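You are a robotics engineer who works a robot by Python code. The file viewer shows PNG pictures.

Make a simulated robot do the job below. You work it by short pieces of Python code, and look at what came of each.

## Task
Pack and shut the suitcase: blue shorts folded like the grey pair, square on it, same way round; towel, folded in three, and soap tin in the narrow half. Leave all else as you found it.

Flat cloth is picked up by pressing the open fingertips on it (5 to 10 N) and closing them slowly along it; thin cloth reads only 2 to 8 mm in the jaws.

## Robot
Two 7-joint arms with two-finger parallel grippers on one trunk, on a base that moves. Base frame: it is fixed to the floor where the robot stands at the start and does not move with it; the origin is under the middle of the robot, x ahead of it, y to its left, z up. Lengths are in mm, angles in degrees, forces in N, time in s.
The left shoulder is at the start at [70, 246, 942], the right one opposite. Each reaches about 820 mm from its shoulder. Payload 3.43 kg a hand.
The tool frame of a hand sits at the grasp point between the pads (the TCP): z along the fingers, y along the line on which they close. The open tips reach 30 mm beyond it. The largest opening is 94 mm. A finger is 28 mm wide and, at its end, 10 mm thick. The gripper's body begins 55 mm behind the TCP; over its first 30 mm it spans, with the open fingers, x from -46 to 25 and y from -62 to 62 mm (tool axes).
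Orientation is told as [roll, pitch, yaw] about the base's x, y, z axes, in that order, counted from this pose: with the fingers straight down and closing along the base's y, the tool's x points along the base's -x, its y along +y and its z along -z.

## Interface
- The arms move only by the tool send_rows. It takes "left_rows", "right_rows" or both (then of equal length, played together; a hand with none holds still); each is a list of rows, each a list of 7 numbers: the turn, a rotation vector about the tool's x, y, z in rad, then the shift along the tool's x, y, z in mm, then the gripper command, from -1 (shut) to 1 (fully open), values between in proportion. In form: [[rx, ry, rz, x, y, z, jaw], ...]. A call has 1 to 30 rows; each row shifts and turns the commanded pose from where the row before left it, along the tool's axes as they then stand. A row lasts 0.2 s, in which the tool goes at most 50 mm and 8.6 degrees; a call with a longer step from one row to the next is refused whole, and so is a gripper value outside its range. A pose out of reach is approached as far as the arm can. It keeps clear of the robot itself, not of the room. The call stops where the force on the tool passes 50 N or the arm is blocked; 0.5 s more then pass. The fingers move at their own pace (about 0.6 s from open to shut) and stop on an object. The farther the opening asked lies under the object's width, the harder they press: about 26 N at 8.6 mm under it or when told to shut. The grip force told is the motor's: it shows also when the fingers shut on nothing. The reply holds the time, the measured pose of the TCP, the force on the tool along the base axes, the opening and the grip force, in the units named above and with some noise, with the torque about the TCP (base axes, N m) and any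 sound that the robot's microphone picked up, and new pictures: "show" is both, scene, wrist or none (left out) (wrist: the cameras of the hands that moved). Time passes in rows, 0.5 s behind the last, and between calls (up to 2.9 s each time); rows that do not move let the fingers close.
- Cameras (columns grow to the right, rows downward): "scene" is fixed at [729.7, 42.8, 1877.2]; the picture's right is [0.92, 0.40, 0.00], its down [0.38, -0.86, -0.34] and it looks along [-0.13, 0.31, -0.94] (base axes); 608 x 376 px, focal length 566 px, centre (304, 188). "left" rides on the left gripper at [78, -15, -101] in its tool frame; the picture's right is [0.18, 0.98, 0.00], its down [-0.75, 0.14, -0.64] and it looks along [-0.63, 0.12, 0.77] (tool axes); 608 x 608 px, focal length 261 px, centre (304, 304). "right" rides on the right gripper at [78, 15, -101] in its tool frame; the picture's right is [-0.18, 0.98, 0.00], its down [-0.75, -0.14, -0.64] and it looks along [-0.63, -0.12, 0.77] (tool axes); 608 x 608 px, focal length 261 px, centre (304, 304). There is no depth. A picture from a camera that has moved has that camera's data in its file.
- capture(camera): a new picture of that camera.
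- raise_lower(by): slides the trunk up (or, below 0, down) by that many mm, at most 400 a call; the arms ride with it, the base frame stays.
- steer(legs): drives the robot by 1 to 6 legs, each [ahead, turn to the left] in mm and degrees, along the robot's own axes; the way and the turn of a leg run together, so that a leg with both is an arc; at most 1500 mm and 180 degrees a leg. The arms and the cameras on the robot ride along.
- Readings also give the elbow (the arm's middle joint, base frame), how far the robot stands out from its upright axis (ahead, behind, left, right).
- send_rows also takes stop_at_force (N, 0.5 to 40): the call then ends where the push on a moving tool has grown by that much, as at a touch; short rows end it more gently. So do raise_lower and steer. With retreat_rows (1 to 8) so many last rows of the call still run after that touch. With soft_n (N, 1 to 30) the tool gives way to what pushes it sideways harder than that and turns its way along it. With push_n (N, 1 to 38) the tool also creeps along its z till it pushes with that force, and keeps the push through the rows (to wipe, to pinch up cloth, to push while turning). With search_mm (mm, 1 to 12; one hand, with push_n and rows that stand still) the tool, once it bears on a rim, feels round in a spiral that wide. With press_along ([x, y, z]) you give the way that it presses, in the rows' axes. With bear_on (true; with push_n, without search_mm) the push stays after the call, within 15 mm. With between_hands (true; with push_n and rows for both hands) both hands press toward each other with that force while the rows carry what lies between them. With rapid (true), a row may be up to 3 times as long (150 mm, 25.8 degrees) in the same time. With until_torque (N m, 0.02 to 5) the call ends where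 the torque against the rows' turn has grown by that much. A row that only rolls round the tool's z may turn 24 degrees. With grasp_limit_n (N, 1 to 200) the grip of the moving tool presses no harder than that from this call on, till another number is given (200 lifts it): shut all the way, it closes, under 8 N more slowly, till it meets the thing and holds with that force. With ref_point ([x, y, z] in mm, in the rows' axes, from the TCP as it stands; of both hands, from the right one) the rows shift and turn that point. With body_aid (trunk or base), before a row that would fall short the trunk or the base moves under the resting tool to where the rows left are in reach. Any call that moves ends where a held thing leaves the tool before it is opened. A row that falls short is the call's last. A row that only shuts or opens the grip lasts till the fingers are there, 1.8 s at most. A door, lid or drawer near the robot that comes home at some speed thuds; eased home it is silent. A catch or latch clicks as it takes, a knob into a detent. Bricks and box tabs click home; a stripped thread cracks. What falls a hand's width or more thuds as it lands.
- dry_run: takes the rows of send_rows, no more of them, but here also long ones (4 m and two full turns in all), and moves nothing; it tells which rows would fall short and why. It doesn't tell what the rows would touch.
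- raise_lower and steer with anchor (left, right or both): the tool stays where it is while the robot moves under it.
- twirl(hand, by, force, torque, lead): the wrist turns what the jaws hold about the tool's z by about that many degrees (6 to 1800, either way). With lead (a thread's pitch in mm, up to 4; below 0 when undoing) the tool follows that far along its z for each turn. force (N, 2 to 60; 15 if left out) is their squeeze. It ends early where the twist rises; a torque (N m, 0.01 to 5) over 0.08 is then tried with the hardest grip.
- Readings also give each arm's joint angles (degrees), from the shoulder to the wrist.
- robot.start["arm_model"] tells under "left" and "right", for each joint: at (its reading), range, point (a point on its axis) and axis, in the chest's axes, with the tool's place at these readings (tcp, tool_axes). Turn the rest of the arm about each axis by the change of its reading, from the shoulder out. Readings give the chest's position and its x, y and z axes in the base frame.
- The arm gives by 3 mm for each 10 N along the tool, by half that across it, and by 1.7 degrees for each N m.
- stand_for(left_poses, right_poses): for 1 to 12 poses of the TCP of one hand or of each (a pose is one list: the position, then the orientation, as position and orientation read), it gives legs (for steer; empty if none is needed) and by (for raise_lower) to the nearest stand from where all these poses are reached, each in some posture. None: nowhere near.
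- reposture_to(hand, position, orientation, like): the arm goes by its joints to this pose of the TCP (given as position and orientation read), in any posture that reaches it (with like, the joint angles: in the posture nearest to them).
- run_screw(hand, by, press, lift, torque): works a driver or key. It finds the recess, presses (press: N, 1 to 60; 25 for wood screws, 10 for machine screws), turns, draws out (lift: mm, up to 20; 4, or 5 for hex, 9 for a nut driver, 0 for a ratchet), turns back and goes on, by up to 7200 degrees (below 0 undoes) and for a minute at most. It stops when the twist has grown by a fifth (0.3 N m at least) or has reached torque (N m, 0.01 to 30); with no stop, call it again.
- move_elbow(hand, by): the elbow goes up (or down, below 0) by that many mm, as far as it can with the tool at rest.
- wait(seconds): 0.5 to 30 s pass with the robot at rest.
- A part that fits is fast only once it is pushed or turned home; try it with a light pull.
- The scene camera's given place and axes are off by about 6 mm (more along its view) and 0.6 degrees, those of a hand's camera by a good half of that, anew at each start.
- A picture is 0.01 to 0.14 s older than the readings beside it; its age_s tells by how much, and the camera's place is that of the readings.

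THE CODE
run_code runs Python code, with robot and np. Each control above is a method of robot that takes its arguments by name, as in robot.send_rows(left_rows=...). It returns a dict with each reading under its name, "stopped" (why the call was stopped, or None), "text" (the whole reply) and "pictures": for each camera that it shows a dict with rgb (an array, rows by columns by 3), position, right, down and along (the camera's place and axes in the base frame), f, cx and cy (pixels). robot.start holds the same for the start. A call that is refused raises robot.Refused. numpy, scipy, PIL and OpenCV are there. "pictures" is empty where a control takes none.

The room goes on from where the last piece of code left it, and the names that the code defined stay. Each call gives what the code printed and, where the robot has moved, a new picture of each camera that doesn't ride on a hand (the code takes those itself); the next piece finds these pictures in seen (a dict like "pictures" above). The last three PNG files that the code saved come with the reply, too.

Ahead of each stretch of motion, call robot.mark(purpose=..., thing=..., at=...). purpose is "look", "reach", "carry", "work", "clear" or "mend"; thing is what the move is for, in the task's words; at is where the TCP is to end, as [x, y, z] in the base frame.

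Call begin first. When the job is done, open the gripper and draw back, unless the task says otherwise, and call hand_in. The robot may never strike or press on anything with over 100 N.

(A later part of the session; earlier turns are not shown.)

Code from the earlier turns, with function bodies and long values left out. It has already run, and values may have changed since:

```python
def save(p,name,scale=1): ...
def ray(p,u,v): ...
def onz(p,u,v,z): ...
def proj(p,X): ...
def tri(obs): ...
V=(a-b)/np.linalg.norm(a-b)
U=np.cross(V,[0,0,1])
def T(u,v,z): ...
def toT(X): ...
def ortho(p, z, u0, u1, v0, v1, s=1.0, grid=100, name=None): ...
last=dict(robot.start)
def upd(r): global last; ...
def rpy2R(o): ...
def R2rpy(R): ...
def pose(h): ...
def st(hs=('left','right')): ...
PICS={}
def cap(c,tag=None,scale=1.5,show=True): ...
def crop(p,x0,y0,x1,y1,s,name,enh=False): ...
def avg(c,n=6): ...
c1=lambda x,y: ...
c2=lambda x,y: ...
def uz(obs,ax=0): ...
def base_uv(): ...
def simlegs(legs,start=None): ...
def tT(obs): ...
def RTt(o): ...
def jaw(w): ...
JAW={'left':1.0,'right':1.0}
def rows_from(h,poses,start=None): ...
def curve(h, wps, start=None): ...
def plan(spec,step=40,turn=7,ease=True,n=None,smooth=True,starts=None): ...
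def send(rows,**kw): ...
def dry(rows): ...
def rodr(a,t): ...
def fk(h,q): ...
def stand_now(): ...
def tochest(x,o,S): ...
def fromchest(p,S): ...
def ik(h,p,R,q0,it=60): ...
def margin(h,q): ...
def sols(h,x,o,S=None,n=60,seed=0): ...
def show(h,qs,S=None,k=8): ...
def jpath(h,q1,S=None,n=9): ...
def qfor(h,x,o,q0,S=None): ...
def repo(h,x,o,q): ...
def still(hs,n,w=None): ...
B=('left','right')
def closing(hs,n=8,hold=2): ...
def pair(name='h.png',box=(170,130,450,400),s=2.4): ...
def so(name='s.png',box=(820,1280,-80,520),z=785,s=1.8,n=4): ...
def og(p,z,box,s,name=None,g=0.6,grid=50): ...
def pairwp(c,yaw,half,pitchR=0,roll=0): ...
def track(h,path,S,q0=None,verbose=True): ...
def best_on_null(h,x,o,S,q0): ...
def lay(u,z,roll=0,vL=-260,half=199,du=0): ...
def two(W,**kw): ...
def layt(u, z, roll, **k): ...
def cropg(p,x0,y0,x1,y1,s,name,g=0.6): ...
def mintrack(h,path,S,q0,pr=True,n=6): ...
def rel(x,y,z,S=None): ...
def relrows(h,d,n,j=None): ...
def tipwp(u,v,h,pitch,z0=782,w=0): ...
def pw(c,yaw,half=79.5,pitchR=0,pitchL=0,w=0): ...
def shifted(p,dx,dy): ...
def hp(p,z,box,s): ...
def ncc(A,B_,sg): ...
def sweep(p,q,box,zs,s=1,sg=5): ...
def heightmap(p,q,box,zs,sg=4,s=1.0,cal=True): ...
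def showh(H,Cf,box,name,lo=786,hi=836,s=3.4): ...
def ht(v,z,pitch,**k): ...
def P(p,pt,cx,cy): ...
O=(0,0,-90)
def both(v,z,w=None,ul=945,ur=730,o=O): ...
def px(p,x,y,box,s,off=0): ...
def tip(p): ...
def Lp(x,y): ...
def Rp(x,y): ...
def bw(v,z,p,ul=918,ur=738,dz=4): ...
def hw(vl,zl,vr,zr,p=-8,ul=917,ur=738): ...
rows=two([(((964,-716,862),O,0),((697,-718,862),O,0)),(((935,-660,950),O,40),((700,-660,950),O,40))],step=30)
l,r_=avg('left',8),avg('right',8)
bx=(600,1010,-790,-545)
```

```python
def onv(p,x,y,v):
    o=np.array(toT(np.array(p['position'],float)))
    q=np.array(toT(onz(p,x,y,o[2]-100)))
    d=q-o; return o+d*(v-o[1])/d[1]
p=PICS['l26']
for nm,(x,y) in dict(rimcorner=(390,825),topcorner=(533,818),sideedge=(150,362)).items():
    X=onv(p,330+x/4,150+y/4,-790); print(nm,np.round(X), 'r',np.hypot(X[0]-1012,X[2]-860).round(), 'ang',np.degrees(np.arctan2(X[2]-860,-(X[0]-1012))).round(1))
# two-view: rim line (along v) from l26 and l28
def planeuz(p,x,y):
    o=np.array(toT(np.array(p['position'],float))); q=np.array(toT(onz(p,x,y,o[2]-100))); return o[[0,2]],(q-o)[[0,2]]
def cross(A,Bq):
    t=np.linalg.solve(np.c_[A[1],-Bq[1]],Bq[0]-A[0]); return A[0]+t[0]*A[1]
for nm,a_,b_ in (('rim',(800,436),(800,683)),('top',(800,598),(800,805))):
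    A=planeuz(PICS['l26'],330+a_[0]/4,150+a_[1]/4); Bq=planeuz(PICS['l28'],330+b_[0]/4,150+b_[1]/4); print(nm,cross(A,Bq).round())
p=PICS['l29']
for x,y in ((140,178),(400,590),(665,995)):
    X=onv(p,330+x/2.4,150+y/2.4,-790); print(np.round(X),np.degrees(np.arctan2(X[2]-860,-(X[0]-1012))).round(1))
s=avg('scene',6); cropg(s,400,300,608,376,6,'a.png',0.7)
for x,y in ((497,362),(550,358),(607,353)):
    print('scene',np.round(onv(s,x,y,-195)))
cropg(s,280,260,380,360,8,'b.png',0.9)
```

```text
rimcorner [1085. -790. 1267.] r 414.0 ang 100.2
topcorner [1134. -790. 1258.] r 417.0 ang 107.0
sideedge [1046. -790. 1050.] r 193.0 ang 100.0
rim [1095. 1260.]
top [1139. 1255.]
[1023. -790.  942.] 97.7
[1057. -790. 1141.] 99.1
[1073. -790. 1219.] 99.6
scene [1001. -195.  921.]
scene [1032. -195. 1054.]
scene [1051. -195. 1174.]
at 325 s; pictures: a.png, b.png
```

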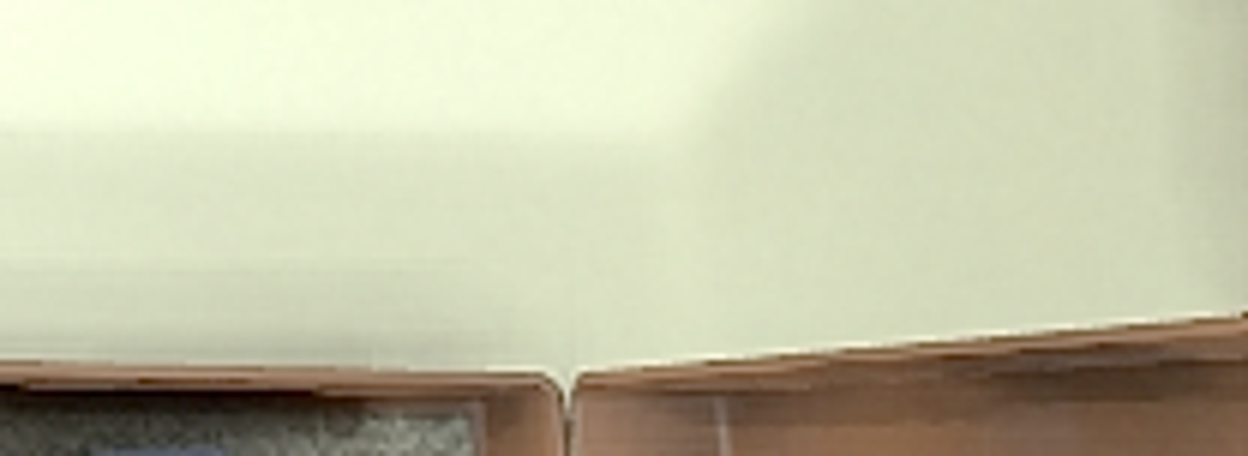

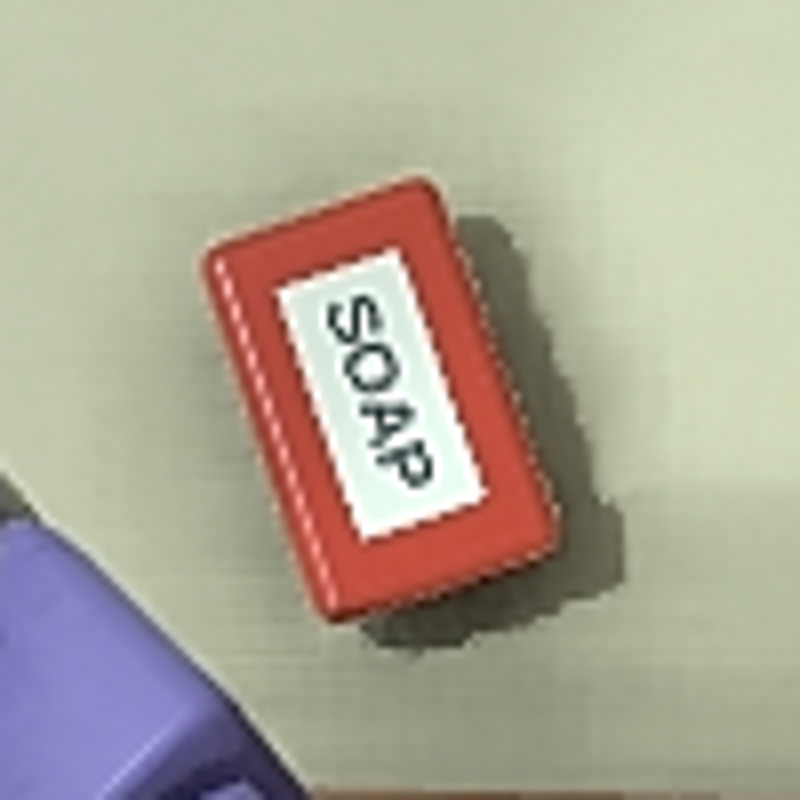

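```python
print(last['stands out'], last['chest position'])
from scipy.spatial.transform import Rotation as Rot
def RT(o):  # tool axes in table frame
    return Rot.from_euler('xyz',o,degrees=True).as_matrix()@np.diag([-1,1,-1])
print(RT((0,-70,-50)).round(2))
HU,HZ=1012,860
def lidpt(th,r,d):
    t=np.radians(th); return np.array([HU-r*np.cos(t)+d*np.sin(t),HZ+r*np.sin(t)+d*np.cos(t)])
def tipoff(o,sgn):
    R=RT(o); n=np.array([0,-sgn,0.])  # inward
    nl=R.T@n
    c=np.array([np.sign(nl[0])*9,np.sign(nl[1])*6,26.])+4*nl
    return R@c
def lidpose(th,sgn,o,r=360,d=20,gap=0):
    u,z=lidpt(th,r,d); v=(-195+gap) if sgn>0 else (-788-gap)
    return np.array([u,v,z])-tipoff(o,sgn)
for S2 in [(498,-422,0,1180),(470,-470,0,1180),(470,-470,0,1230)]:
    print(S2)
    for h,sg,q0 in (('left',1,[125,0,19,69,1,-70,-6]),('right',-1,[119,18,60,104,-44,-78,50])):
        o=(0,-65,-48*sg)
        mintrack(h,[(tuple(lidpose(th,sg,o).round()),o) for th in (100,75,50,25,0)],S2,q0,pr=True,n=4)
```

```text
[670.0, 270.0, 310.0, 380.0] [501.4, -145.5, 1140.1]
[[-0.22  0.77  0.6 ]
 [ 0.26  0.64 -0.72]
 [-0.94 -0.   -0.34]]
(498, -422, 0, 1180)
   left [1080.0, -167.0, 1214.0] (0, -65, -48) True [159, 61, 25, 103, -7, -35, -45] m 11.0 elb [ 648.   71. 1312.]
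   left [924.0, -167.0, 1216.0] (0, -65, -48) True [168, 108, 43, 134, -52, -71, 10] m 2.0 elb [ 574.  105. 1105.]
   left [782.0, -167.0, 1151.0] (0, -65, -48) False [168, 142, 57, 142, -29, -115, 20] m 2.0 elb [539.  22. 968.]
   left [680.0, -167.0, 1033.0] (0, -65, -48) False [39, 145, 73, 142, 28, -69, -130] m 2.0 elb [ 421.   14. 1345.]
   left [638.0, -167.0, 883.0] (0, -65, -48) False [66, 144, 32, 142, -7, -42, -141] m 2.0 elb [ 352.    8. 1247.]
   right [1080.0, -816.0, 1214.0] (0, -65, 48) True [127, 80, 66, 86, -20, -65, -34] m 43.0 elb [ 638. -948. 1217.]
   right [924.0, -816.0, 1216.0] (0, -65, 48) True [135, 110, 75, 116, -29, -81, -14] m 28.0 elb [ 521. -950. 1123.]
   right [782.0, -816.0, 1151.0] (0, -65, 48) True [131, 144, 85, 135, -18, -100, -13] m 3.0 elb [ 405. -863. 1037.]
   right [680.0, -816.0, 1033.0] (0, -65, 48) False [-17, 145, 95, 135, 80, -99, -155] m 2.0 elb [ 634. -859. 1390.]
   right [638.0, -816.0, 883.0] (0, -65, 48) True [-21, 119, 97, 123, 76, -88, -169] m 3.0 elb [ 613. -935. 1287.]
(470, -470, 0, 1180)
   left [1080.0, -167.0, 1214.0] (0, -65, -48) True [151, 62, 29, 92, -2, -44, -49] m 19.0 elb [ 635.   24. 1300.]
   left [924.0, -167.0, 1216.0] (0, -65, -48) True [168, 107, 42, 124, -46, -73, 0] m 2.0 elb [ 547.   59. 1110.]
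   left [782.0, -167.0, 1151.0] (0, -65, -48) False [164, 144, 61, 142, -32, -112, 13] m 2.0 elb [494. -34. 964.]
   left [680.0, -167.0, 1033.0] (0, -65, -48) False [30, 145, 86, 142, 39, -66, -132] m 2.0 elb [ 427.  -33. 1369.]
   left [638.0, -167.0, 883.0] (0, -65, -48) True [65, 139, 43, 137, 2, -45, -136] m 7.0 elb [ 344.  -19. 1247.]
   right [1080.0, -816.0, 1214.0] (0, -65, 48) True [120, 74, 72, 87, -24, -58, -32] m 50.0 elb [ 639. -986. 1226.]
   right [924.0, -816.0, 1216.0] (0, -65, 48) True [129, 104, 76, 119, -34, -69, -14] m 25.0 elb [  513. -1004.  1149.]
   right [782.0, -816.0, 1151.0] (0, -65, 48) True [126, 140, 83, 141, -27, -85, -15] m 3.0 elb [ 380. -926. 1057.]
   right [680.0, -816.0, 1033.0] (0, -65, 48) False [36, 145, 83, 142, 36, -59, -134] m 2.0 elb [ 408. -906. 1356.]
   right [638.0, -816.0, 883.0] (0, -65, 48) True [10, 120, 80, 131, 59, -65, -170] m 2.0 elb [ 515. -982. 1297.]
(470, -470, 0, 1230)
   left [1080.0, -167.0, 1214.0] (0, -65, -48) True [145, 65, 31, 95, -4, -40, -54] m 25.0 elb [ 638.   32. 1328.]
   left [924.0, -167.0, 1216.0] (0, -65, -48) True [164, 114, 40, 127, -51, -72, -4] m 6.0 elb [ 533.   48. 1126.]
   left [782.0, -167.0, 1151.0] (0, -65, -48) False [140, 145, 63, 142, -37, -91, -13] m 2.0 elb [ 408.  -36. 1051.]
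   left [680.0, -167.0, 1033.0] (0, -65, -48) False [60, 145, 66, 142, 6, -55, -115] m 2.0 elb [ 342.  -35. 1331.]
   left [638.0, -167.0, 883.0] (0, -65, -48) True [80, 137, 31, 129, -7, -44, -133] m 10.0 elb [ 336.  -17. 1241.]
   right [1080.0, -816.0, 1214.0] (0, -65, 48) True [115, 76, 70, 89, -23, -53, -40] m 55.0 elb [ 633. -990. 1263.]
   right [924.0, -816.0, 1216.0] (0, -65, 48) True [123, 107, 74, 122, -36, -63, -22] m 22.0 elb [  495. -1001.  1191.]
   right [782.0, -816.0, 1151.0] (0, -65, 48) False [118, 144, 77, 142, -30, -77, -30] m 2.0 elb [ 352. -911. 1123.]
   right [680.0, -816.0, 1033.0] (0, -65, 48) False [29, 144, 82, 142, 39, -61, -139] m 2.0 elb [ 431. -912. 1416.]
   right [638.0, -816.0, 883.0] (0, -65, 48) True [41, 114, 55, 123, 45, -56, -166] m 6.0 elb [ 465. -991. 1291.]
at 325 s; pictures: none, as the robot has not moved
```

```python
import io,contextlib,re
def lido(th,sg,beta=40,p0=-75,p1=-35,spin=0):
    p=p1+(p0-p1)*th/100
    R=Rot.from_euler('xyz',(-sg*beta,p,0),degrees=True).as_matrix()@Rot.from_euler('z',sg*spin,degrees=True).as_matrix()
    return tuple(np.round(Rot.from_matrix(R).as_euler('xyz',degrees=True),1))
print(RT(lido(100,1)).round(2))
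def trial(S2,r,**kw):
    out=[]
    for h,sg,q0 in (('left',1,[140,50,25,90,0,-45,-30]),('right',-1,[120,60,60,90,-20,-50,-30])):
        f=io.StringIO()
        with contextlib.redirect_stdout(f):
            mintrack(h,[(tuple(lidpose(th,sg,lido(th,sg,**kw),r=r).round()),lido(th,sg,**kw)) for th in (100,80,60,40,20,0)],S2,q0,pr=True,n=3)
        t=f.getvalue(); out.append((t.count('False'),min(float(x) for x in re.findall(r' m (-?[\d.]+)',t)),t))
    return out
res=[]
for bu in (330,370,410):
    for cz in (1080,1140,1200):
        for r_0 in (300,350):
            for p1 in (-20,-45):
                o=trial((bu,-475,0,cz),r_0,p1=p1)
                res.append((o[0][0]+o[1][0],-min(o[0][1],o[1][1]),bu,cz,r_0,p1,o))
res.sort(key=lambda x:x[:2])
for x in res[:12]: print(x[:6])
print(res[0][6][0][2]); print(res[0][6][1][2])
```

```text
[[-0.26  0.62  0.74]
 [ 0.    0.77 -0.64]
 [-0.97 -0.17 -0.2 ]]
(0, -4.0, 370, 1200, 300, -20)
(0, -3.0, 330, 1080, 350, -20)
(0, -3.0, 330, 1140, 300, -20)
(0, -2.0, 330, 1080, 300, -20)
(0, -2.0, 330, 1080, 300, -45)
(0, -2.0, 330, 1140, 300, -45)
(0, -2.0, 330, 1140, 350, -20)
(0, -2.0, 330, 1200, 300, -20)
(0, -2.0, 330, 1200, 300, -45)
(0, -2.0, 330, 1200, 350, -20)
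(0, -2.0, 330, 1200, 350, -45)
(0, -2.0, 370, 1080, 300, -20)
   left [1068.0, -170.0, 1156.0] (np.float64(-40.0), np.float64(-75.0), np.float64(0.0)) True [110, 60, 61, 79, 12, -30, -71] m 60.0 elb [ 600.   10. 1242.]
   left [969.0, -170.0, 1174.0] (np.float64(-40.0), np.float64(-64.0), np.float64(-0.0)) True [147, 72, 30, 102, -12, -29, -38] m 23.0 elb [ 517.   43. 1271.]
   left [866.0, -170.0, 1139.0] (np.float64(-40.0), np.float64(-53.0), np.float64(0.0)) True [166, 108, 27, 121, -57, -61, 14] m 4.0 elb [ 447.   51. 1119.]
   left [778.0, -170.0, 1074.0] (np.float64(-40.0), np.float64(-42.0), np.float64(0.0)) True [147, 126, 43, 134, -57, -79, 23] m 10.0 elb [ 375.   17. 1059.]
   left [721.0, -170.0, 991.0] (np.float64(-40.0), np.float64(-31.0), np.float64(0.0)) True [135, 136, 42, 137, -59, -84, 22] m 7.0 elb [ 319.  -13. 1047.]
   left [707.0, -170.0, 895.0] (np.float64(-40.0), np.float64(-20.0), np.float64(0.0)) True [136, 134, 29, 128, -66, -82, 19] m 13.0 elb [ 324.  -12. 1044.]

   right [1068.0, -813.0, 1156.0] (np.float64(40.0), np.float64(-75.0), np.float64(-0.0)) True [99, 64, 76, 75, 0, -36, -60] m 69.0 elb [ 594. -968. 1217.]
   right [969.0, -813.0, 1174.0] (np.float64(40.0), np.float64(-64.0), np.float64(0.0)) True [122, 81, 60, 98, -25, -39, -27] m 46.0 elb [  509. -1003.  1227.]
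   right [866.0, -813.0, 1139.0] (np.float64(40.0), np.float64(-53.0), np.float64(-0.0)) True [128, 101, 60, 117, -43, -54, 0] m 27.0 elb [  427. -1011.  1171.]
   right [778.0, -813.0, 1074.0] (np.float64(40.0), np.float64(-42.0), np.float64(-0.0)) True [122, 117, 62, 129, -46, -66, 9] m 15.0 elb [ 353. -990. 1130.]
   right [721.0, -813.0, 991.0] (np.float64(40.0), np.float64(-31.0), np.float64(0.0)) True [114, 125, 57, 132, -49, -70, 7] m 12.0 elb [ 312. -972. 1126.]
   right [707.0, -813.0, 895.0] (np.float64(40.0), np.float64(-20.0), np.float64(0.0)) True [113, 118, 42, 124, -54, -63, 4] m 20.0 elb [ 342. -987. 1134.]
at 325 s; pictures: none, as the robot has not moved
```

```python
res=[]
for hd in (5,12,20):
    for cz in (1140,1200):
        for r_0 in (270,310):
            for p1 in (-15,-35):
                o=trial((407,-330,hd,cz),r_0,p1=p1,beta=48)
                res.append((o[0][0]+o[1][0],-min(o[0][1],o[1][1]),hd,cz,r_0,p1,o))
res.sort(key=lambda x:x[:2])
for x in res[:12]: print(x[:6],x[6][0][1],x[6][1][1])
print(res[0][6][0][2].replace('np.float64','')); print(res[0][6][1][2].replace('np.float64',''))
# tin
s=avg('scene',8)
cs=[(280+x/8,260+y/8) for x,y in ((198,248),(436,166),(568,540),(322,628))]
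for z in (806,812):
    Pq=np.array([toT(onz(s,x-.5,y-.5,z))[:2] for x,y in cs]); print(z,Pq.round(),Pq.mean(0).round(1),np.linalg.norm(Pq[1]-Pq[0]).round(),np.linalg.norm(Pq[2]-Pq[1]).round(),np.degrees(np.arctan2(*(Pq[1]-Pq[0]+Pq[2]-Pq[3])[::-1])).round(1),np.degrees(np.arctan2(*(Pq[0]-Pq[3]+Pq[1]-Pq[2])[::-1])).round(1))
mintrack('right',[((730,-100,930),(0,0,108)),((730,-100,815),(0,0,108)),((740,-300,930),(0,0,90)),((790,-668,930),(0,0,30)),((790,-668,836),(0,0,0))],(407,-330,12,1140),[119,18,60,104,-44,-78,0],pr=True,n=4)
```

```text
(0, -10.0, 12, 1200, 270, -15) 10.0 12.0
(0, -7.0, 12, 1140, 270, -15) 7.0 10.0
(0, -5.0, 12, 1200, 270, -35) 5.0 5.0
(0, -4.0, 5, 1200, 270, -15) 4.0 24.0
(0, -2.0, 20, 1140, 270, -15) 14.0 2.0
(0, -2.0, 20, 1140, 270, -35) 7.0 2.0
(0, -2.0, 20, 1140, 310, -15) 6.0 2.0
(0, -2.0, 20, 1200, 270, -15) 17.0 2.0
(0, -2.0, 20, 1200, 270, -35) 12.0 2.0
(0, -2.0, 20, 1200, 310, -15) 9.0 2.0
(0, -2.0, 20, 1200, 310, -35) 3.0 2.0
(1, -2.0, 5, 1140, 270, -15) 2.0 21.0
   left [1066.0, -168.0, 1126.0] ((-48.0), (-75.0), (0.0)) True [94, 35, 78, 78, 7, -21, -73] m 58.0 elb [ 644.  116. 1210.]
   left [973.0, -168.0, 1135.0] ((-48.0), (-63.0), (0.0)) True [114, 45, 60, 102, 6, -14, -58] m 42.0 elb [ 589.  153. 1276.]
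   left [884.0, -168.0, 1112.0] ((-48.0), (-51.0), (0.0)) True [131, 51, 42, 120, 7, -12, -48] m 24.0 elb [ 540.  167. 1315.]
   left [810.0, -168.0, 1059.0] ((-48.0), (-39.0), (-0.0)) True [139, 53, 29, 132, 6, -12, -44] m 12.0 elb [ 516.  172. 1324.]
   left [759.0, -168.0, 983.0] ((-48.0), (-27.0), (-0.0)) True [132, 53, 24, 134, 6, -11, -44] m 10.0 elb [ 531.  175. 1304.]
   left [730.0, -168.0, 890.0] ((-48.0), (-15.0), (0.0)) True [113, 49, 27, 127, 6, -12, -46] m 17.0 elb [ 571.  171. 1253.]

   right [1066.0, -815.0, 1126.0] ((48.0), (-75.0), (-0.0)) True [115, 85, 53, 56, 23, -78, -62] m 54.0 elb [ 637. -825. 1205.]
   right [973.0, -815.0, 1135.0] ((48.0), (-63.0), (0.0)) True [124, 107, 66, 79, -9, -83, -31] m 40.0 elb [ 545. -844. 1157.]
   right [884.0, -815.0, 1112.0] ((48.0), (-51.0), (-0.0)) True [117, 121, 77, 92, -14, -93, -13] m 26.0 elb [ 476. -836. 1138.]
   right [810.0, -815.0, 1059.0] ((48.0), (-39.0), (0.0)) True [109, 131, 78, 99, -14, -100, -7] m 16.0 elb [ 423. -821. 1138.]
   right [759.0, -815.0, 983.0] ((48.0), (-27.0), (0.0)) True [105, 135, 70, 100, -17, -102, -7] m 12.0 elb [ 401. -813. 1143.]
   right [730.0, -815.0, 890.0] ((48.0), (-15.0), (0.0)) True [106, 131, 56, 93, -22, -99, -10] m 16.0 elb [ 417. -818. 1137.]

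806 [[ 687.  -66.]
 [ 743.  -46.]
 [ 774. -132.]
 [ 717. -153.]] [730.3 -99. ] 60.0 91.0 20.0 109.3
812 [[ 687.  -67.]
 [ 743.  -47.]
 [ 773. -132.]
 [ 717. -153.]] [730.  -99.8] 59.0 91.0 20.0 109.3
   right [730, -100, 930] (0, 0, 108) True [115, -14, 67, 85, -39, -77, 13] m 9.0 elb [ 755. -411. 1246.]
   right [730, -100, 815] (0, 0, 108) True [103, -20, 56, 80, -50, -66, 11] m 3.0 elb [ 758. -384. 1181.]
   right [740, -300, 930] (0, 0, 90) True [131, 18, 53, 127, -49, -61, 26] m 17.0 elb [ 759. -574. 1314.]
   right [790, -668, 930] (0, 0, 30) True [143, 124, 45, 137, -51, -143, 59] m 7.0 elb [ 509. -817. 1012.]
   right [790, -668, 836] (0, 0, 0) True [146, 137, 29, 133, -79, -132, 72] m 10.0 elb [ 480. -780.  960.]
at 325 s; pictures: none, as the robot has not moved
```

```python
for cz in (1140,1200):
  for hd in (12,16):
    print(cz,hd)
    mintrack('right',[((730,-100,930),(0,0,109)),((730,-100,815),(0,0,109)),((790,-300,930),(0,0,100)),((860,-668,930),(0,0,90)),((860,-668,836),(0,0,90))],(407,-330,hd,cz),[119,18,60,104,-44,-78,0],pr=True,n=4)
print(rel(364,158,960), rel(330,380,1000))
h0=stand_now()[2]
Lw=(tuple(rel(330,380,1000)),(0,0,h0-10),0)
Rw=(tuple(rel(364,158,950)),(0,0,h0+97),88)
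Lm=((915,-480,985),(0,0,-75),0); Rm=((725,-590,955),(0,0,-20),70)
rows=two([(Lm,Rm),(Lw,Rw)],step=40,turn=8)
r=dry(rows); print(r['text'][:600])
```

```text
1140 12
   right [730, -100, 930] (0, 0, 109) True [115, -14, 67, 85, -39, -78, 12] m 9.0 elb [ 756. -411. 1245.]
   right [730, -100, 815] (0, 0, 109) True [102, -19, 57, 80, -51, -66, 10] m 4.0 elb [ 758. -385. 1181.]
   right [790, -300, 930] (0, 0, 100) True [126, 21, 53, 119, -48, -67, 10] m 25.0 elb [ 773. -589. 1291.]
   right [860, -668, 930] (0, 0, 90) True [155, 110, 30, 123, -57, -129, -9] m 15.0 elb [ 573. -830. 1054.]
   right [860, -668, 836] (0, 0, 90) True [159, 120, 16, 119, -78, -119, -20] m 11.0 elb [ 557. -811. 1003.]
1140 16
   right [730, -100, 930] (0, 0, 109) True [116, -9, 65, 90, -40, -76, 15] m 14.0 elb [ 770. -406. 1252.]
   right [730, -100, 815] (0, 0, 109) True [104, -15, 56, 84, -52, -64, 13] m 8.0 elb [ 774. -378. 1188.]
   right [790, -300, 930] (0, 0, 100) True [129, 26, 50, 123, -50, -66, 13] m 21.0 elb [ 785. -587. 1295.]
   right [860, -668, 930] (0, 0, 90) True [150, 119, 40, 126, -54, -140, -5] m 18.0 elb [ 573. -811. 1021.]
   right [860, -668, 836] (0, 0, 90) True [156, 134, 27, 122, -78, -134, -18] m 13.0 elb [ 549. -770.  953.]
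1200 12
   right [730, -100, 930] (0, 0, 109) True [108, -16, 62, 84, -46, -72, 12] m 7.0 elb [ 761. -399. 1270.]
   right [730, -100, 815] (0, 0, 109) True [92, -21, 53, 73, -58, -64, 10] m 2.0 elb [ 757. -379. 1191.]
   right [790, -300, 930] (0, 0, 100) True [119, 18, 50, 118, -59, -61, 13] m 26.0 elb [ 792. -571. 1318.]
   right [860, -668, 930] (0, 0, 90) True [150, 109, 24, 121, -71, -113, -19] m 20.0 elb [ 567. -832. 1115.]
   right [860, -668, 836] (0, 0, 90) True [158, 114, 5, 114, -87, -99, -28] m 12.0 elb [ 566. -820. 1084.]
1200 16
   right [730, -100, 930] (0, 0, 109) True [109, -12, 61, 88, -47, -70, 15] m 11.0 elb [ 776. -393. 1278.]
   right [730, -100, 815] (0, 0, 109) True [95, -18, 51, 78, -58, -61, 12] m 5.0 elb [ 770. -367. 1205.]
   right [790, -300, 930] (0, 0, 100) True [123, 21, 45, 121, -60, -57, 14] m 23.0 elb [ 801. -559. 1333.]
   right [860, -668, 930] (0, 0, 90) True [167, 44, -29, 124, -48, -40, -55] m 3.0 elb [ 668. -730. 1388.]
   right [860, -668, 836] (0, 0, 90) True [143, 48, -20, 116, -62, -26, -48] m 27.0 elb [ 732. -725. 1331.]
(np.float64(774.6049909687504), np.float64(-475.5588128451609), 960) (np.float64(908.5432812883859), np.float64(-295.27976695725675), 1000)
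Traceback (most recent call last):
  File "code37", line 4, in two
    def two(W,**kw): return plan({'left':[w[0] for w in W],'right':[w[1] for w in W]},**kw)
                            ~~~~^^^^^^^^^^^^^^^^^^^^^^^^^^^^^^^^^^^^^^^^^^^^^^^^^^^^^^^^^^^
  File "code9", line 18, in plan
    C={h:curve(h,w,(starts or {}).get(h)) for h,w in spec.items()}
         ~~~~~^^^^^^^^^^^^^^^^^^^^^^^^^^^
  File "code9", line 15, in curve
    ps.append(T(*x));Rs.append(Rs[-1] if o is None else (o if np.shape(o)==(3,3) else RTt(o)));js.append(js[-1] if w is None else jaw(w))
                                                                                      ~~~^^^
  File "code9", line 2, in RTt
    def RTt(o): return RT@rpy2R(o)          # orientation given in table axes
                       ~~^~~~~~~~~
ValueError: matmul: Input operand 0 does not have enough dimensions (has 0, gufunc core with signature (n?,k),(k,m?)->(n?,m?) requires 1)
at 325 s; pictures: none, as the robot has not moved
```

```python
RTf=RT
RT=np.array([[U[0],V[0],0],[U[1],V[1],0],[0,0,1.]])
def tipoff(o,sgn):
    R=RTf(o); n=np.array([0,-sgn,0.]); nl=R.T@n
    c=np.array([np.sign(nl[0])*9*(abs(nl[0])>0.05),np.sign(nl[1])*6,26.])+4*nl
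    return R@c
import types
def names(c):
    s=set(c.co_names)
    for k in c.co_consts:
        if isinstance(k,types.CodeType): s|=names(k)
    return s
used={}
for k,f in list(globals().items()):
    if isinstance(f,types.FunctionType):
        for nme in names(f.__code__):
            if nme in globals() and not isinstance(globals()[nme],(types.FunctionType,types.ModuleType)): used.setdefault(nme,[]).append(k)
for k,v in used.items(): print(k,type(globals()[k]).__name__,v[:6])
st(B)
rows=plan({'left':[((935.6,-661.6,948.6),(0,0,-90.3),None)]},n=1); print(np.round(rows['left_rows'],3))
rows=two([(Lm,Rm),(Lw,Rw)],step=40,turn=8)
r=dry(rows); print(r['text'][:600])
```

```text
U ndarray ['T', 'toT', 'ortho']
V ndarray ['T', 'toT', 'ortho']
Z ndarray ['T', 'ortho']
last dict ['upd', 'pose', 'st', 'base_uv', 'stand_now', 'jpath']
Rot type ['rpy2R', 'R2rpy', 'rows_from', 'plan', 'tochest', 'fromchest']
R0 ndarray ['rpy2R', 'R2rpy']
TH float64 ['st', 'base_uv']
RT ndarray ['st', 'RTt', 'tochest']
PICS dict ['cap']
robot Robot ['cap', 'avg', 'send', 'dry', 'repo']
JAW dict ['curve', 'send', 'still', 'closing', 'relrows']
PchipInterpolator type ['plan']
Slerp type ['plan']
r_ dict ['plan', 'ik', 'Rp']
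MD dict ['fk', 'ik', 'margin', 'sols', 'track']
B tuple ['closing_in']
l dict ['Lp']
HU int ['lidpt']
HZ int ['lidpt']
t 325.3 stopped None | base uv [ 407. -330.] hdg -45.3 chest z 1140.1
  left [ 935.6 -661.6  948.6] rpyT [  0.1   0.  -90.3] F [ 0.3  0.2 -0.2] w 39.7 g 0.1 elb [ 802. -390. 1285.] q [125, 0, 19, 69, 1, -70, -6]
  right [ 700.1 -660.8  949.3] rpyT [  0.    0.  -89.9] F [-0.2  0.1 -0.7] w 40.3 g 0.0 elb [ 411. -779. 1264.] q [119, 18, 60, 104, -44, -78, 139]
[[ 0.002  0.    -0.     0.04   0.038  0.    -0.149]]
19 rows: every row is in reach
every row is in reach
at 325 s; pictures: scene
```

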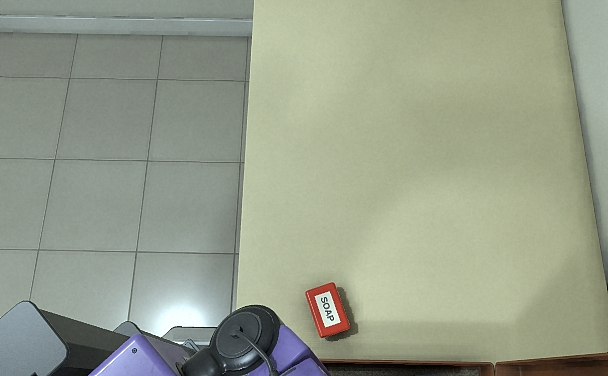

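```python
robot.mark(purpose='reach',thing='soap tin',at=T(730,-100,950).tolist())
send(rows); st(B)
r=robot.steer(legs=[[0,58.5]]); upd(r); print(r['stopped']); st(B)
rr=avg('right',6); PICS['r40']=rr
ll=avg('left',4); PICS['l40']=ll
pair('h.png',box=(0,0,608,420),s=1.2)
og(rr,808,(650,810,-180,-20),5,'or.png',grid=25)
```

```text
left joints allow a turn about the tool's z of: [130.0, -50.0]
right joints allow a turn about the tool's z of: [170.0, -230.0]
t 329.8 stopped None | base uv [ 407. -330.] hdg -45.4 chest z 1139.0
  left [ 908.2 -295.7 1000.8] rpyT [ -0.1  -0.2 -55.3] F [-0.1  0.  -0.2] w 0.0 g 20.2 elb [ 661. -281. 1418.] q [170, -9, -31, 135, 33, -50, -42]
  right [ 775.  -475.5  950.2] rpyT [ 0.4  0.2 51.9] F [-0.6 -0.3 -0.4] w 87.4 g 0.1 elb [ 528. -701. 1161.] q [95, -8, 86, 85, -52, -104, 28]
None
t 332.9 stopped None | base uv [ 406. -328.] hdg 12.7 chest z 1139.0
  left [ 644.4  114.6 1000.4] rpyT [-0.1 -0.1  2.8] F [-0.2  0.2 -0.3] w 0.0 g 20.2 elb [ 502.  -86. 1418.] q [170, -9, -31, 135, 33, -50, -42]
  right [726.4 -93.7 950.1] rpyT [  0.4   0.2 109.9] F [-0.9  0.  -0.6] w 87.4 g 0.1 elb [ 788. -422. 1162.] q [95, -8, 86, 85, -52, -104, 28]
at 333 s; pictures: scene, h.png, or.png
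```

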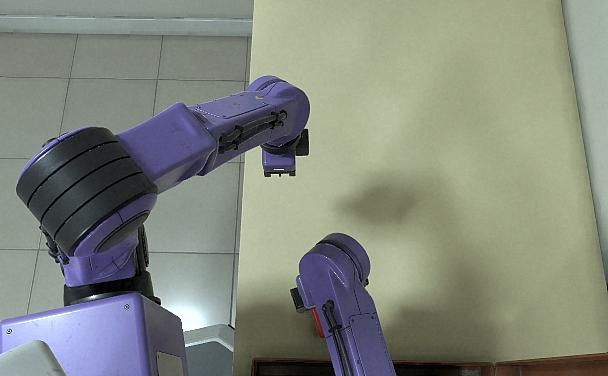

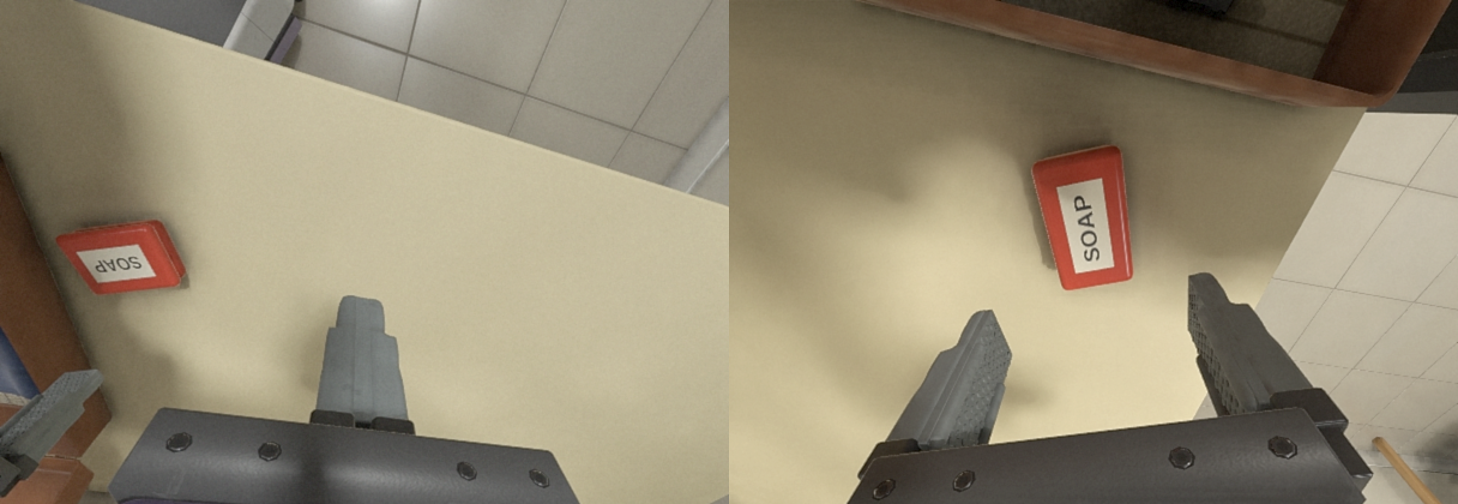

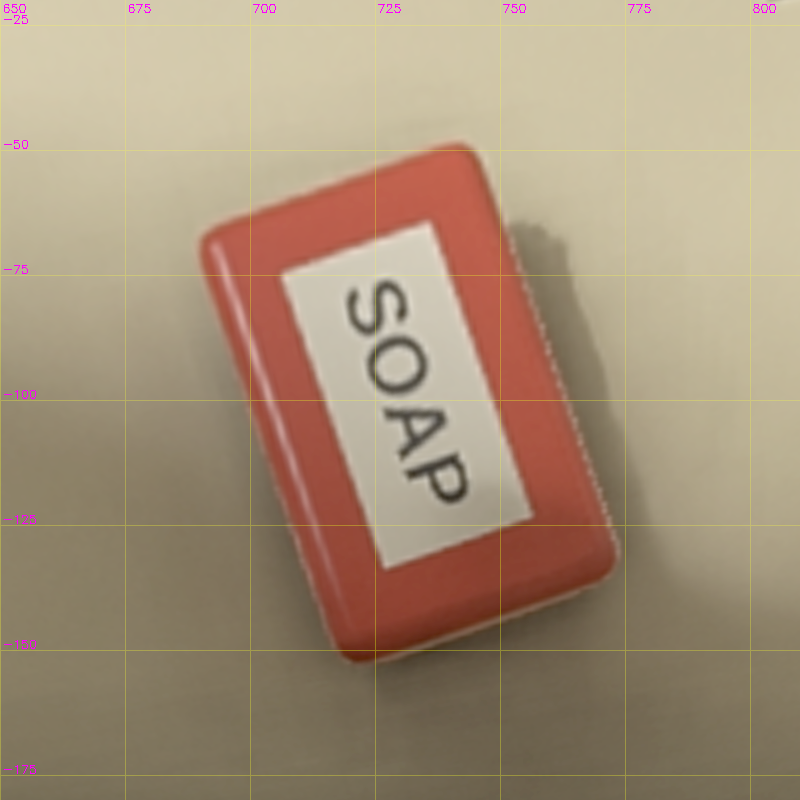

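```python
print(tT([(rr,(1101-729)/1.2,178/1.2,1),(ll,80/1.2,251/1.2,1)]),tT([(rr,(1075-729)/1.2,274/1.2,1),(ll,155/1.2,277/1.2,1)]))
robot.mark(purpose='reach',thing='soap tin',at=T(731,-99,815).tolist())
rows=plan({'right':[((731,-99,880),(0,0,109),86),((731,-99,815),(0,0,109),84)]},step=28)
r=dry(rows); print(r['text'][:400])
if 'short' not in r['text']:
    send(rows); st(('right',))
    send(closing(('right',),1,1),grasp_limit_n=18); st(('right',))
    cap('right','r41',1.5)
```

```text
([728.6, -134.1, 817.3], [np.float64(1.4), np.float64(1.0)]) ([736.9, -69.0, 822.2], [np.float64(0.8), np.float64(0.7)])
6 rows: every row is in reach
every row is in reach
right joints allow a turn about the tool's z of: [160.0, -200.0]
t 334.7 stopped None | base uv [ 406. -328.] hdg 12.6 chest z 1138.4
  right [730.9 -98.7 815.2] rpyT [ -0.2   0.  109.1] F [-0.3 -0.7 -0.4] w 84.3 g 0.0 elb [ 782. -421. 1087.] q [81, -9, 76, 81, -70, -91, 22]
right joints allow a turn about the tool's z of: [160.0, -200.0]
t 336.0 stopped None | base uv [ 406. -328.] hdg 12.7 chest z 1138.4
  right [730.9 -99.2 815. ] rpyT [ -0.2   0.  109.1] F [-0.1 -0.5  0.4] w 64.2 g 15.0 elb [ 782. -421. 1087.] q [81, -9, 76, 81, -70, -91, 22]
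at 336 s; pictures: scene, r41.png
```

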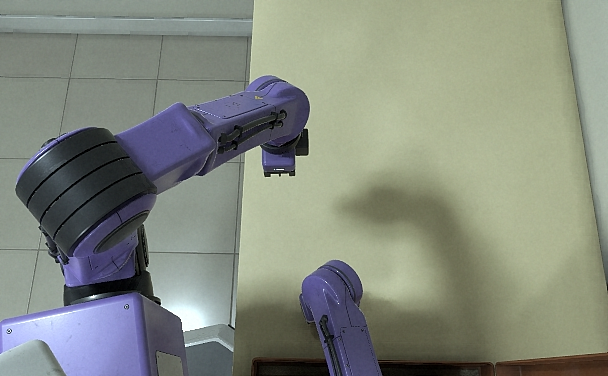

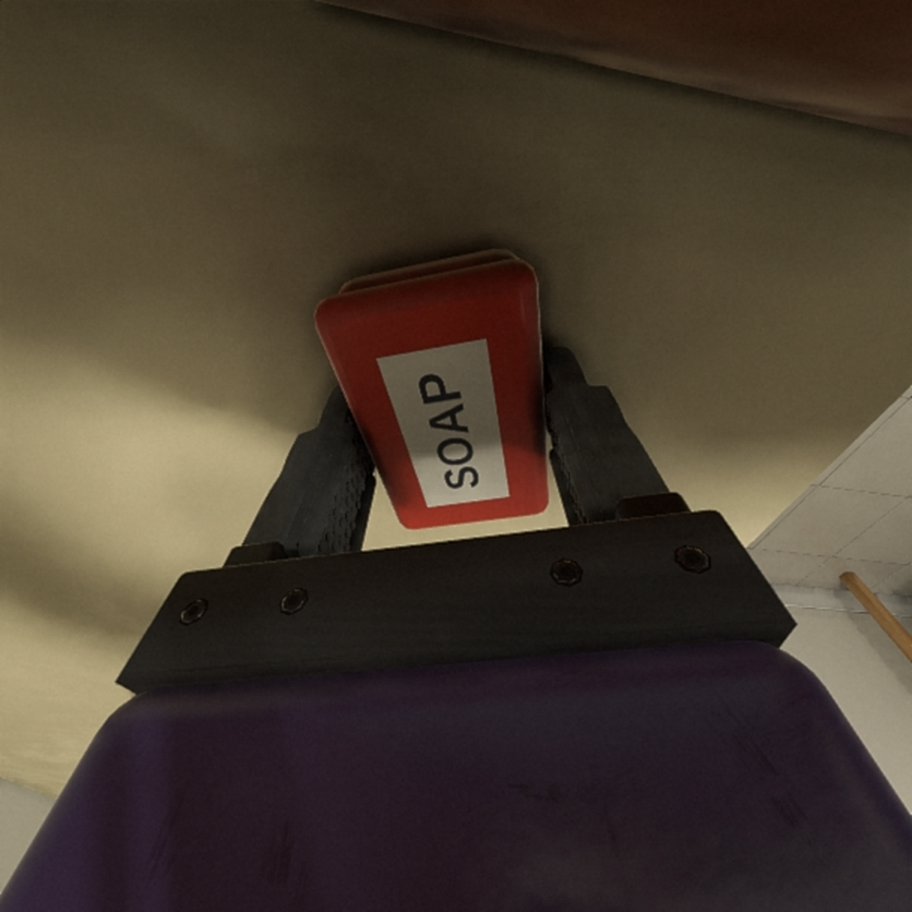

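```python
robot.mark(purpose='carry',thing='soap tin',at=T(850,-665,837).tolist())
Wt=[((733,-102,870),(0,0,109),None),((742,-135,922),(0,0,107),None),((800,-400,938),(0,0,98),None),((848,-640,915),(0,0,90),None),((850,-665,848),(0,0,90),None)]
print(dry(plan({'right':Wt},step=42))['text'][:500])
rows=plan({'right':Wt[:2]},step=35)
send(rows); st(('right',))
PICS['l42']=avg('left',2); PICS['r42']=avg('right',2)
pair('h.png',box=(0,0,608,420),s=1.2)
```

```text
18 rows: every row is in reach
every row is in reach
STOPPED stopped in row 5 (right hand): the held thing left the tool; the commanded pose is now the measured one
right joints allow a turn about the tool's z of: [170.0, -230.0]
stopped in row 5 (right hand): the held thing left the tool; the commanded pose is now the measured one
t 337.8 stopped stopped in row 5 (right hand): the held thing left the tool; the commanded pose is now the measured one | base uv [ 406. -328.] hdg 12.7 chest z 1139.9
  right [ 740.5 -130.2  917.3] rpyT [ 1.000e-01 -2.000e-01  1.072e+02] F [-0.6 -0.1  0.1] w 29.8 g 0.0 elb [ 804. -458. 1146.] q [92, 0, 83, 93, -58, -100, 30]
at 338 s; pictures: scene, h.png
```

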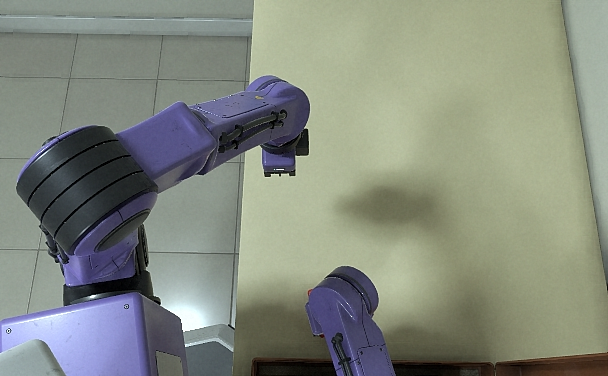

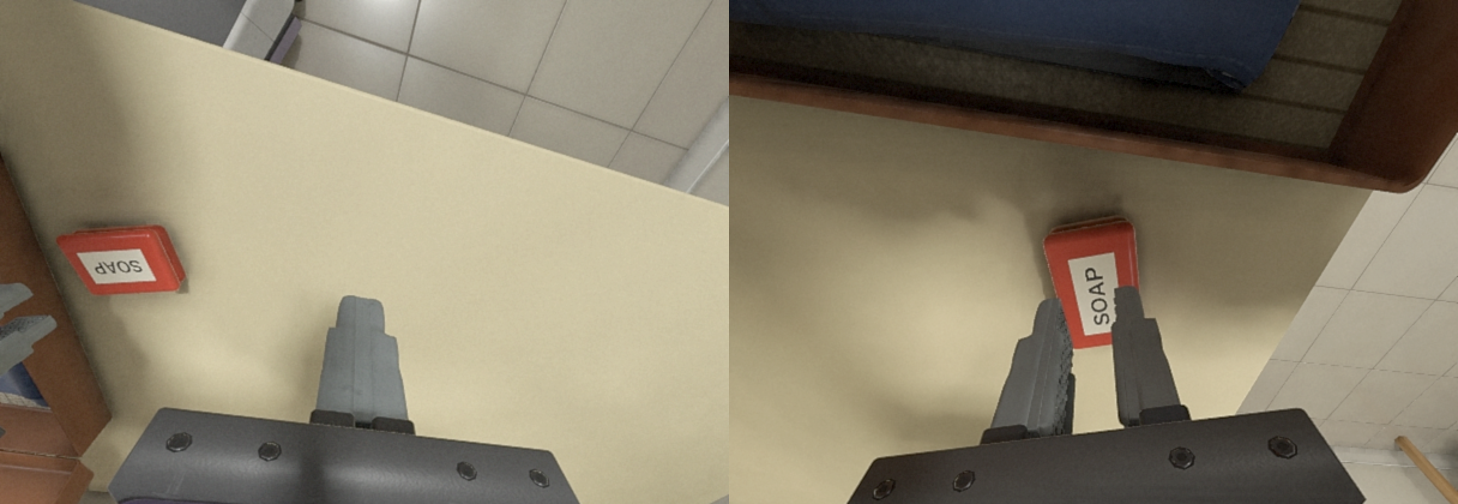

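```python
print(last['text'][:1500])
print(np.round(rows['right_rows'],2))
print(closing(('right',),1,1), JAW)
rr=avg('right',6); ll=avg('left',6); PICS['r43'],PICS['l43']=rr,ll
og(rr,816,(650,810,-180,-20),5,'or.png',grid=25)
cropg(ll,30,165,180,265,7,'a.png',0.8)
cropg(PICS['r41'],180,140,430,380,4,'b.png',0.55)
```

```text
time_s: 337.8
left_position: [549.7, 354.5, 1000.5]
left_orientation: [-0.2, -0.1, 25.5]
left_contact_force: [-0.3, 0.0, -0.2]
left_ft_torque: [0.0, -0.02, 0.0]
left_gripper_width: 0.0
left_grasp_force: 19.9
left_joint angles: [169.7, -9.1, -31.0, 135.0, 32.8, -49.3, -41.6]
left_elbow: [496.0, 114.0, 1419.0]
right_position: [733.3, 165.9, 917.3]
right_orientation: [0.1, -0.2, 129.9]
right_contact_force: [-0.5, -0.3, 0.1]
right_ft_torque: [0.01, -0.06, 0.0]
right_gripper_width: 29.8
right_grasp_force: 0.0
right_joint angles: [91.9, -0.5, 83.3, 92.9, -57.6, -99.9, 29.5]
right_elbow: [918.0, -112.0, 1146.0]
right joints allow a turn about the tool's z of: [170.0, -230.0]
trunk travel left (down, up): [-720.0, 120.0]
robot x, y, heading: [501.6, -145.9, 35.4]
stands out: [430.0, 270.0, 440.0, 310.0]
chest position: [501.5, -146.3, 1139.9]
chest axes: [[0.8146, 0.5801, 0.0], [-0.5801, 0.8146, -0.0001], [0.0, 0.0001, 1.0]]
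stopped in row 5 (right hand): the held thing left the tool; the commanded pose is now the measured one
[[-0.000e+00  0.000e+00  0.000e+00  2.800e-01 -1.600e-01 -1.549e+01
  -1.000e+00]
 [-0.000e+00  0.000e+00  0.000e+00  1.970e+00 -7.200e-01 -2.918e+01
  -1.000e+00]
 [-0.000e+00  0.000e+00  1.000e-02  6.100e+00 -3.300e-01 -2.658e+01
  -1.000e+00]
 [ 0.000e+00  0.000e+00  2.000e-02  1.772e+01  1.130e+00 -2.443e+01
  -1.000e+00]
 [ 0.000e+00  0.000e+00  1.000e-02  1.145e+01  6.400e-01 -1.132e+01
  -1.000e+00]]
{'right_rows': [[0, 0, 0, 0, 0, 0, -1.0], [0, 0, 0, 0, 0, 0, -1.0]]} {'left': -1.0, 'right': -1.0}
at 338 s; pictures: or.png, a.png, b.png
```

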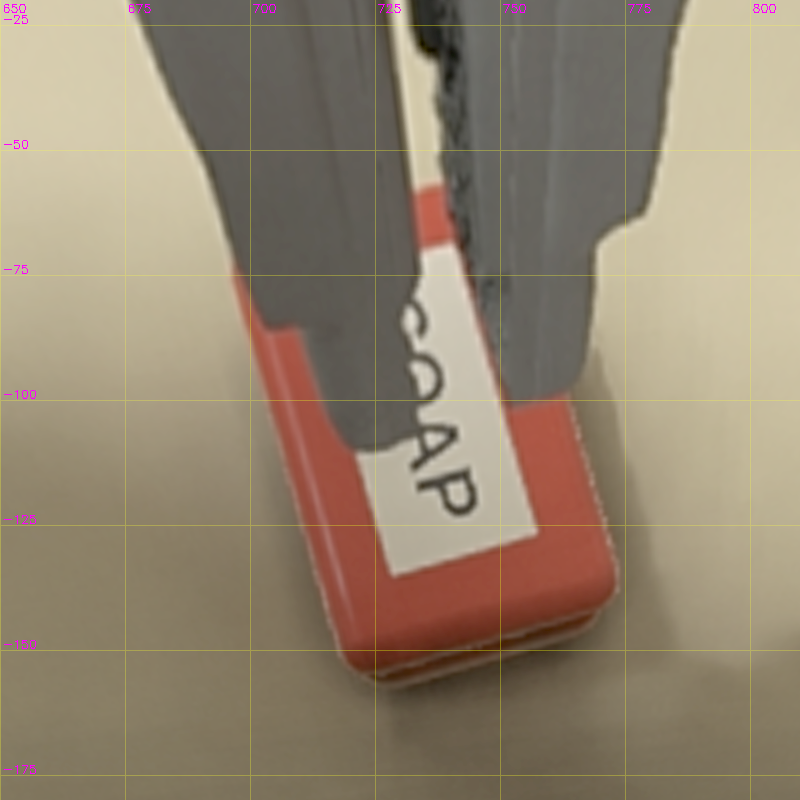

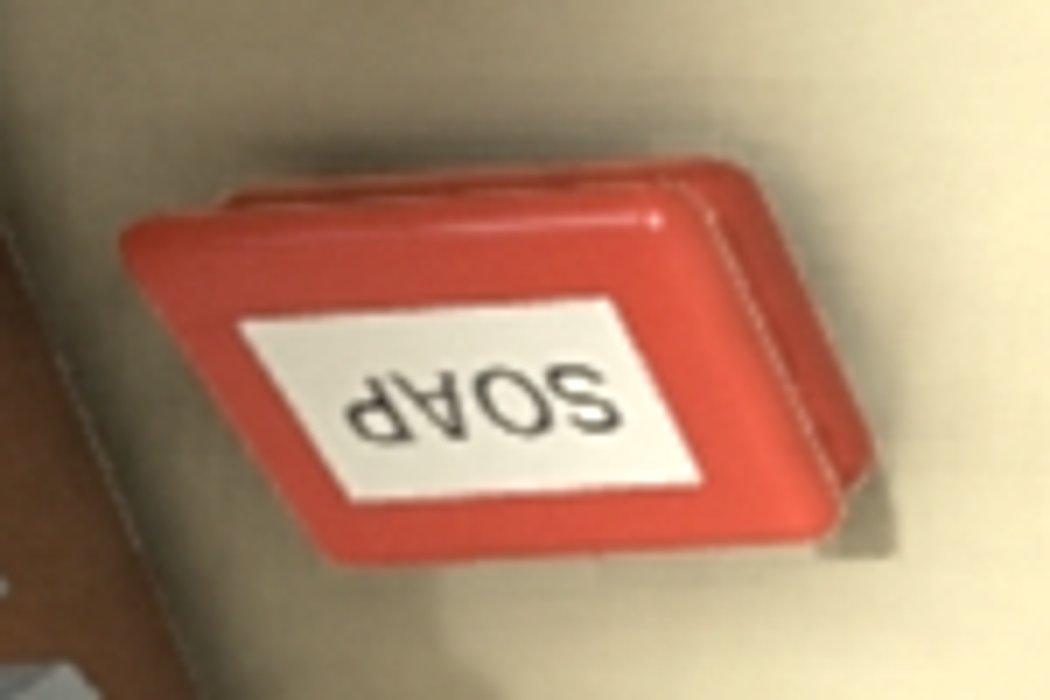

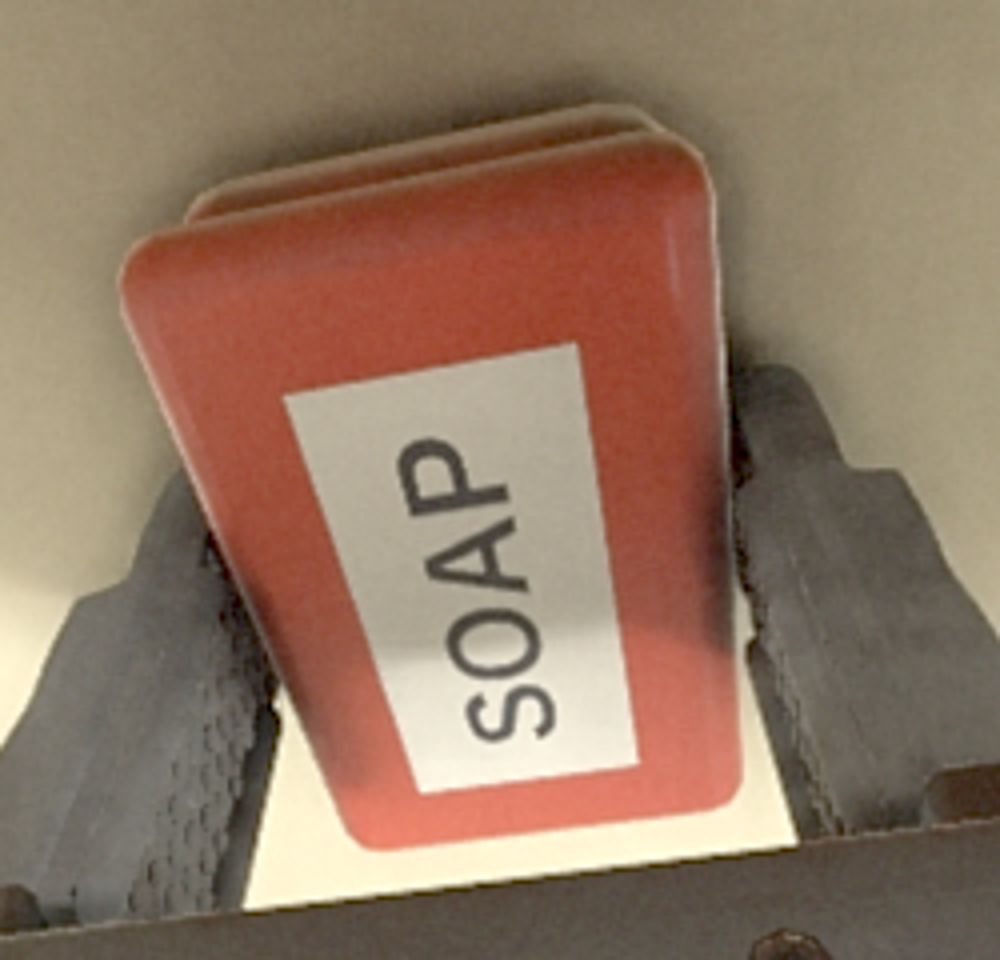

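```python
robot.mark(purpose='mend',thing='soap tin',at=T(734,-101,815).tolist())
rows=plan({'right':[((736,-112,895),(0,0,106.5),84),((734,-101,862),(0,0,106.5),84),((734,-101,815),(0,0,106.5),82)]},step=18)
r=dry(rows); print(r['text'][:100]); print(np.round(rows['right_rows'],2)[:,5:])
k=3
send({'right_rows':rows['right_rows'][:k]},grasp_limit_n=200); st(('right',))
if last['right_gripper_width']>76:
    send({'right_rows':rows['right_rows'][k:]}); st(('right',))
    send(closing(('right',),1,3)); st(('right',))
    cap('right','r44',1.5)
```

```text
8 rows: every row is in reach
every row is in reach
[[ 5.62 -0.51]
 [12.29  0.46]
 [13.81  0.79]
 [15.31  0.79]
 [15.5   0.78]
 [15.68  0.77]
 [16.    0.75]
 [ 8.12  0.74]]
right joints allow a turn about the tool's z of: [160.0, -210.0]
t 339.7 stopped None | base uv [ 406. -328.] hdg 12.7 chest z 1142.6
  right [ 735.3 -107.   884.9] rpyT [  0.2   0.  106.7] F [-0.  -0.1 -0.1] w 84.0 g 0.0 elb [ 794. -434. 1126.] q [88, -6, 81, 86, -62, -98, 28]
right joints allow a turn about the tool's z of: [160.0, -200.0]
t 341.1 stopped None | base uv [ 406. -328.] hdg 12.7 chest z 1139.8
  right [ 734.5 -100.4  815.1] rpyT [ 2.000e-01 -1.000e-01  1.067e+02] F [-0.1  0.4 -0.3] w 84.0 g 0.1 elb [ 783. -423. 1086.] q [80, -8, 77, 80, -70, -91, 24]
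right joints allow a turn about the tool's z of: [160.0, -200.0]
t 342.3 stopped None | base uv [ 406. -328.] hdg 12.7 chest z 1139.8
  right [ 734.5 -101.1  814.9] rpyT [ 2.000e-01 -1.000e-01  1.067e+02] F [-0.4 -0.5 -0.3] w 63.9 g 25.4 elb [ 784. -424. 1086.] q [80, -8, 76, 81, -70, -91, 24]
at 342 s; pictures: scene, r44.png
```

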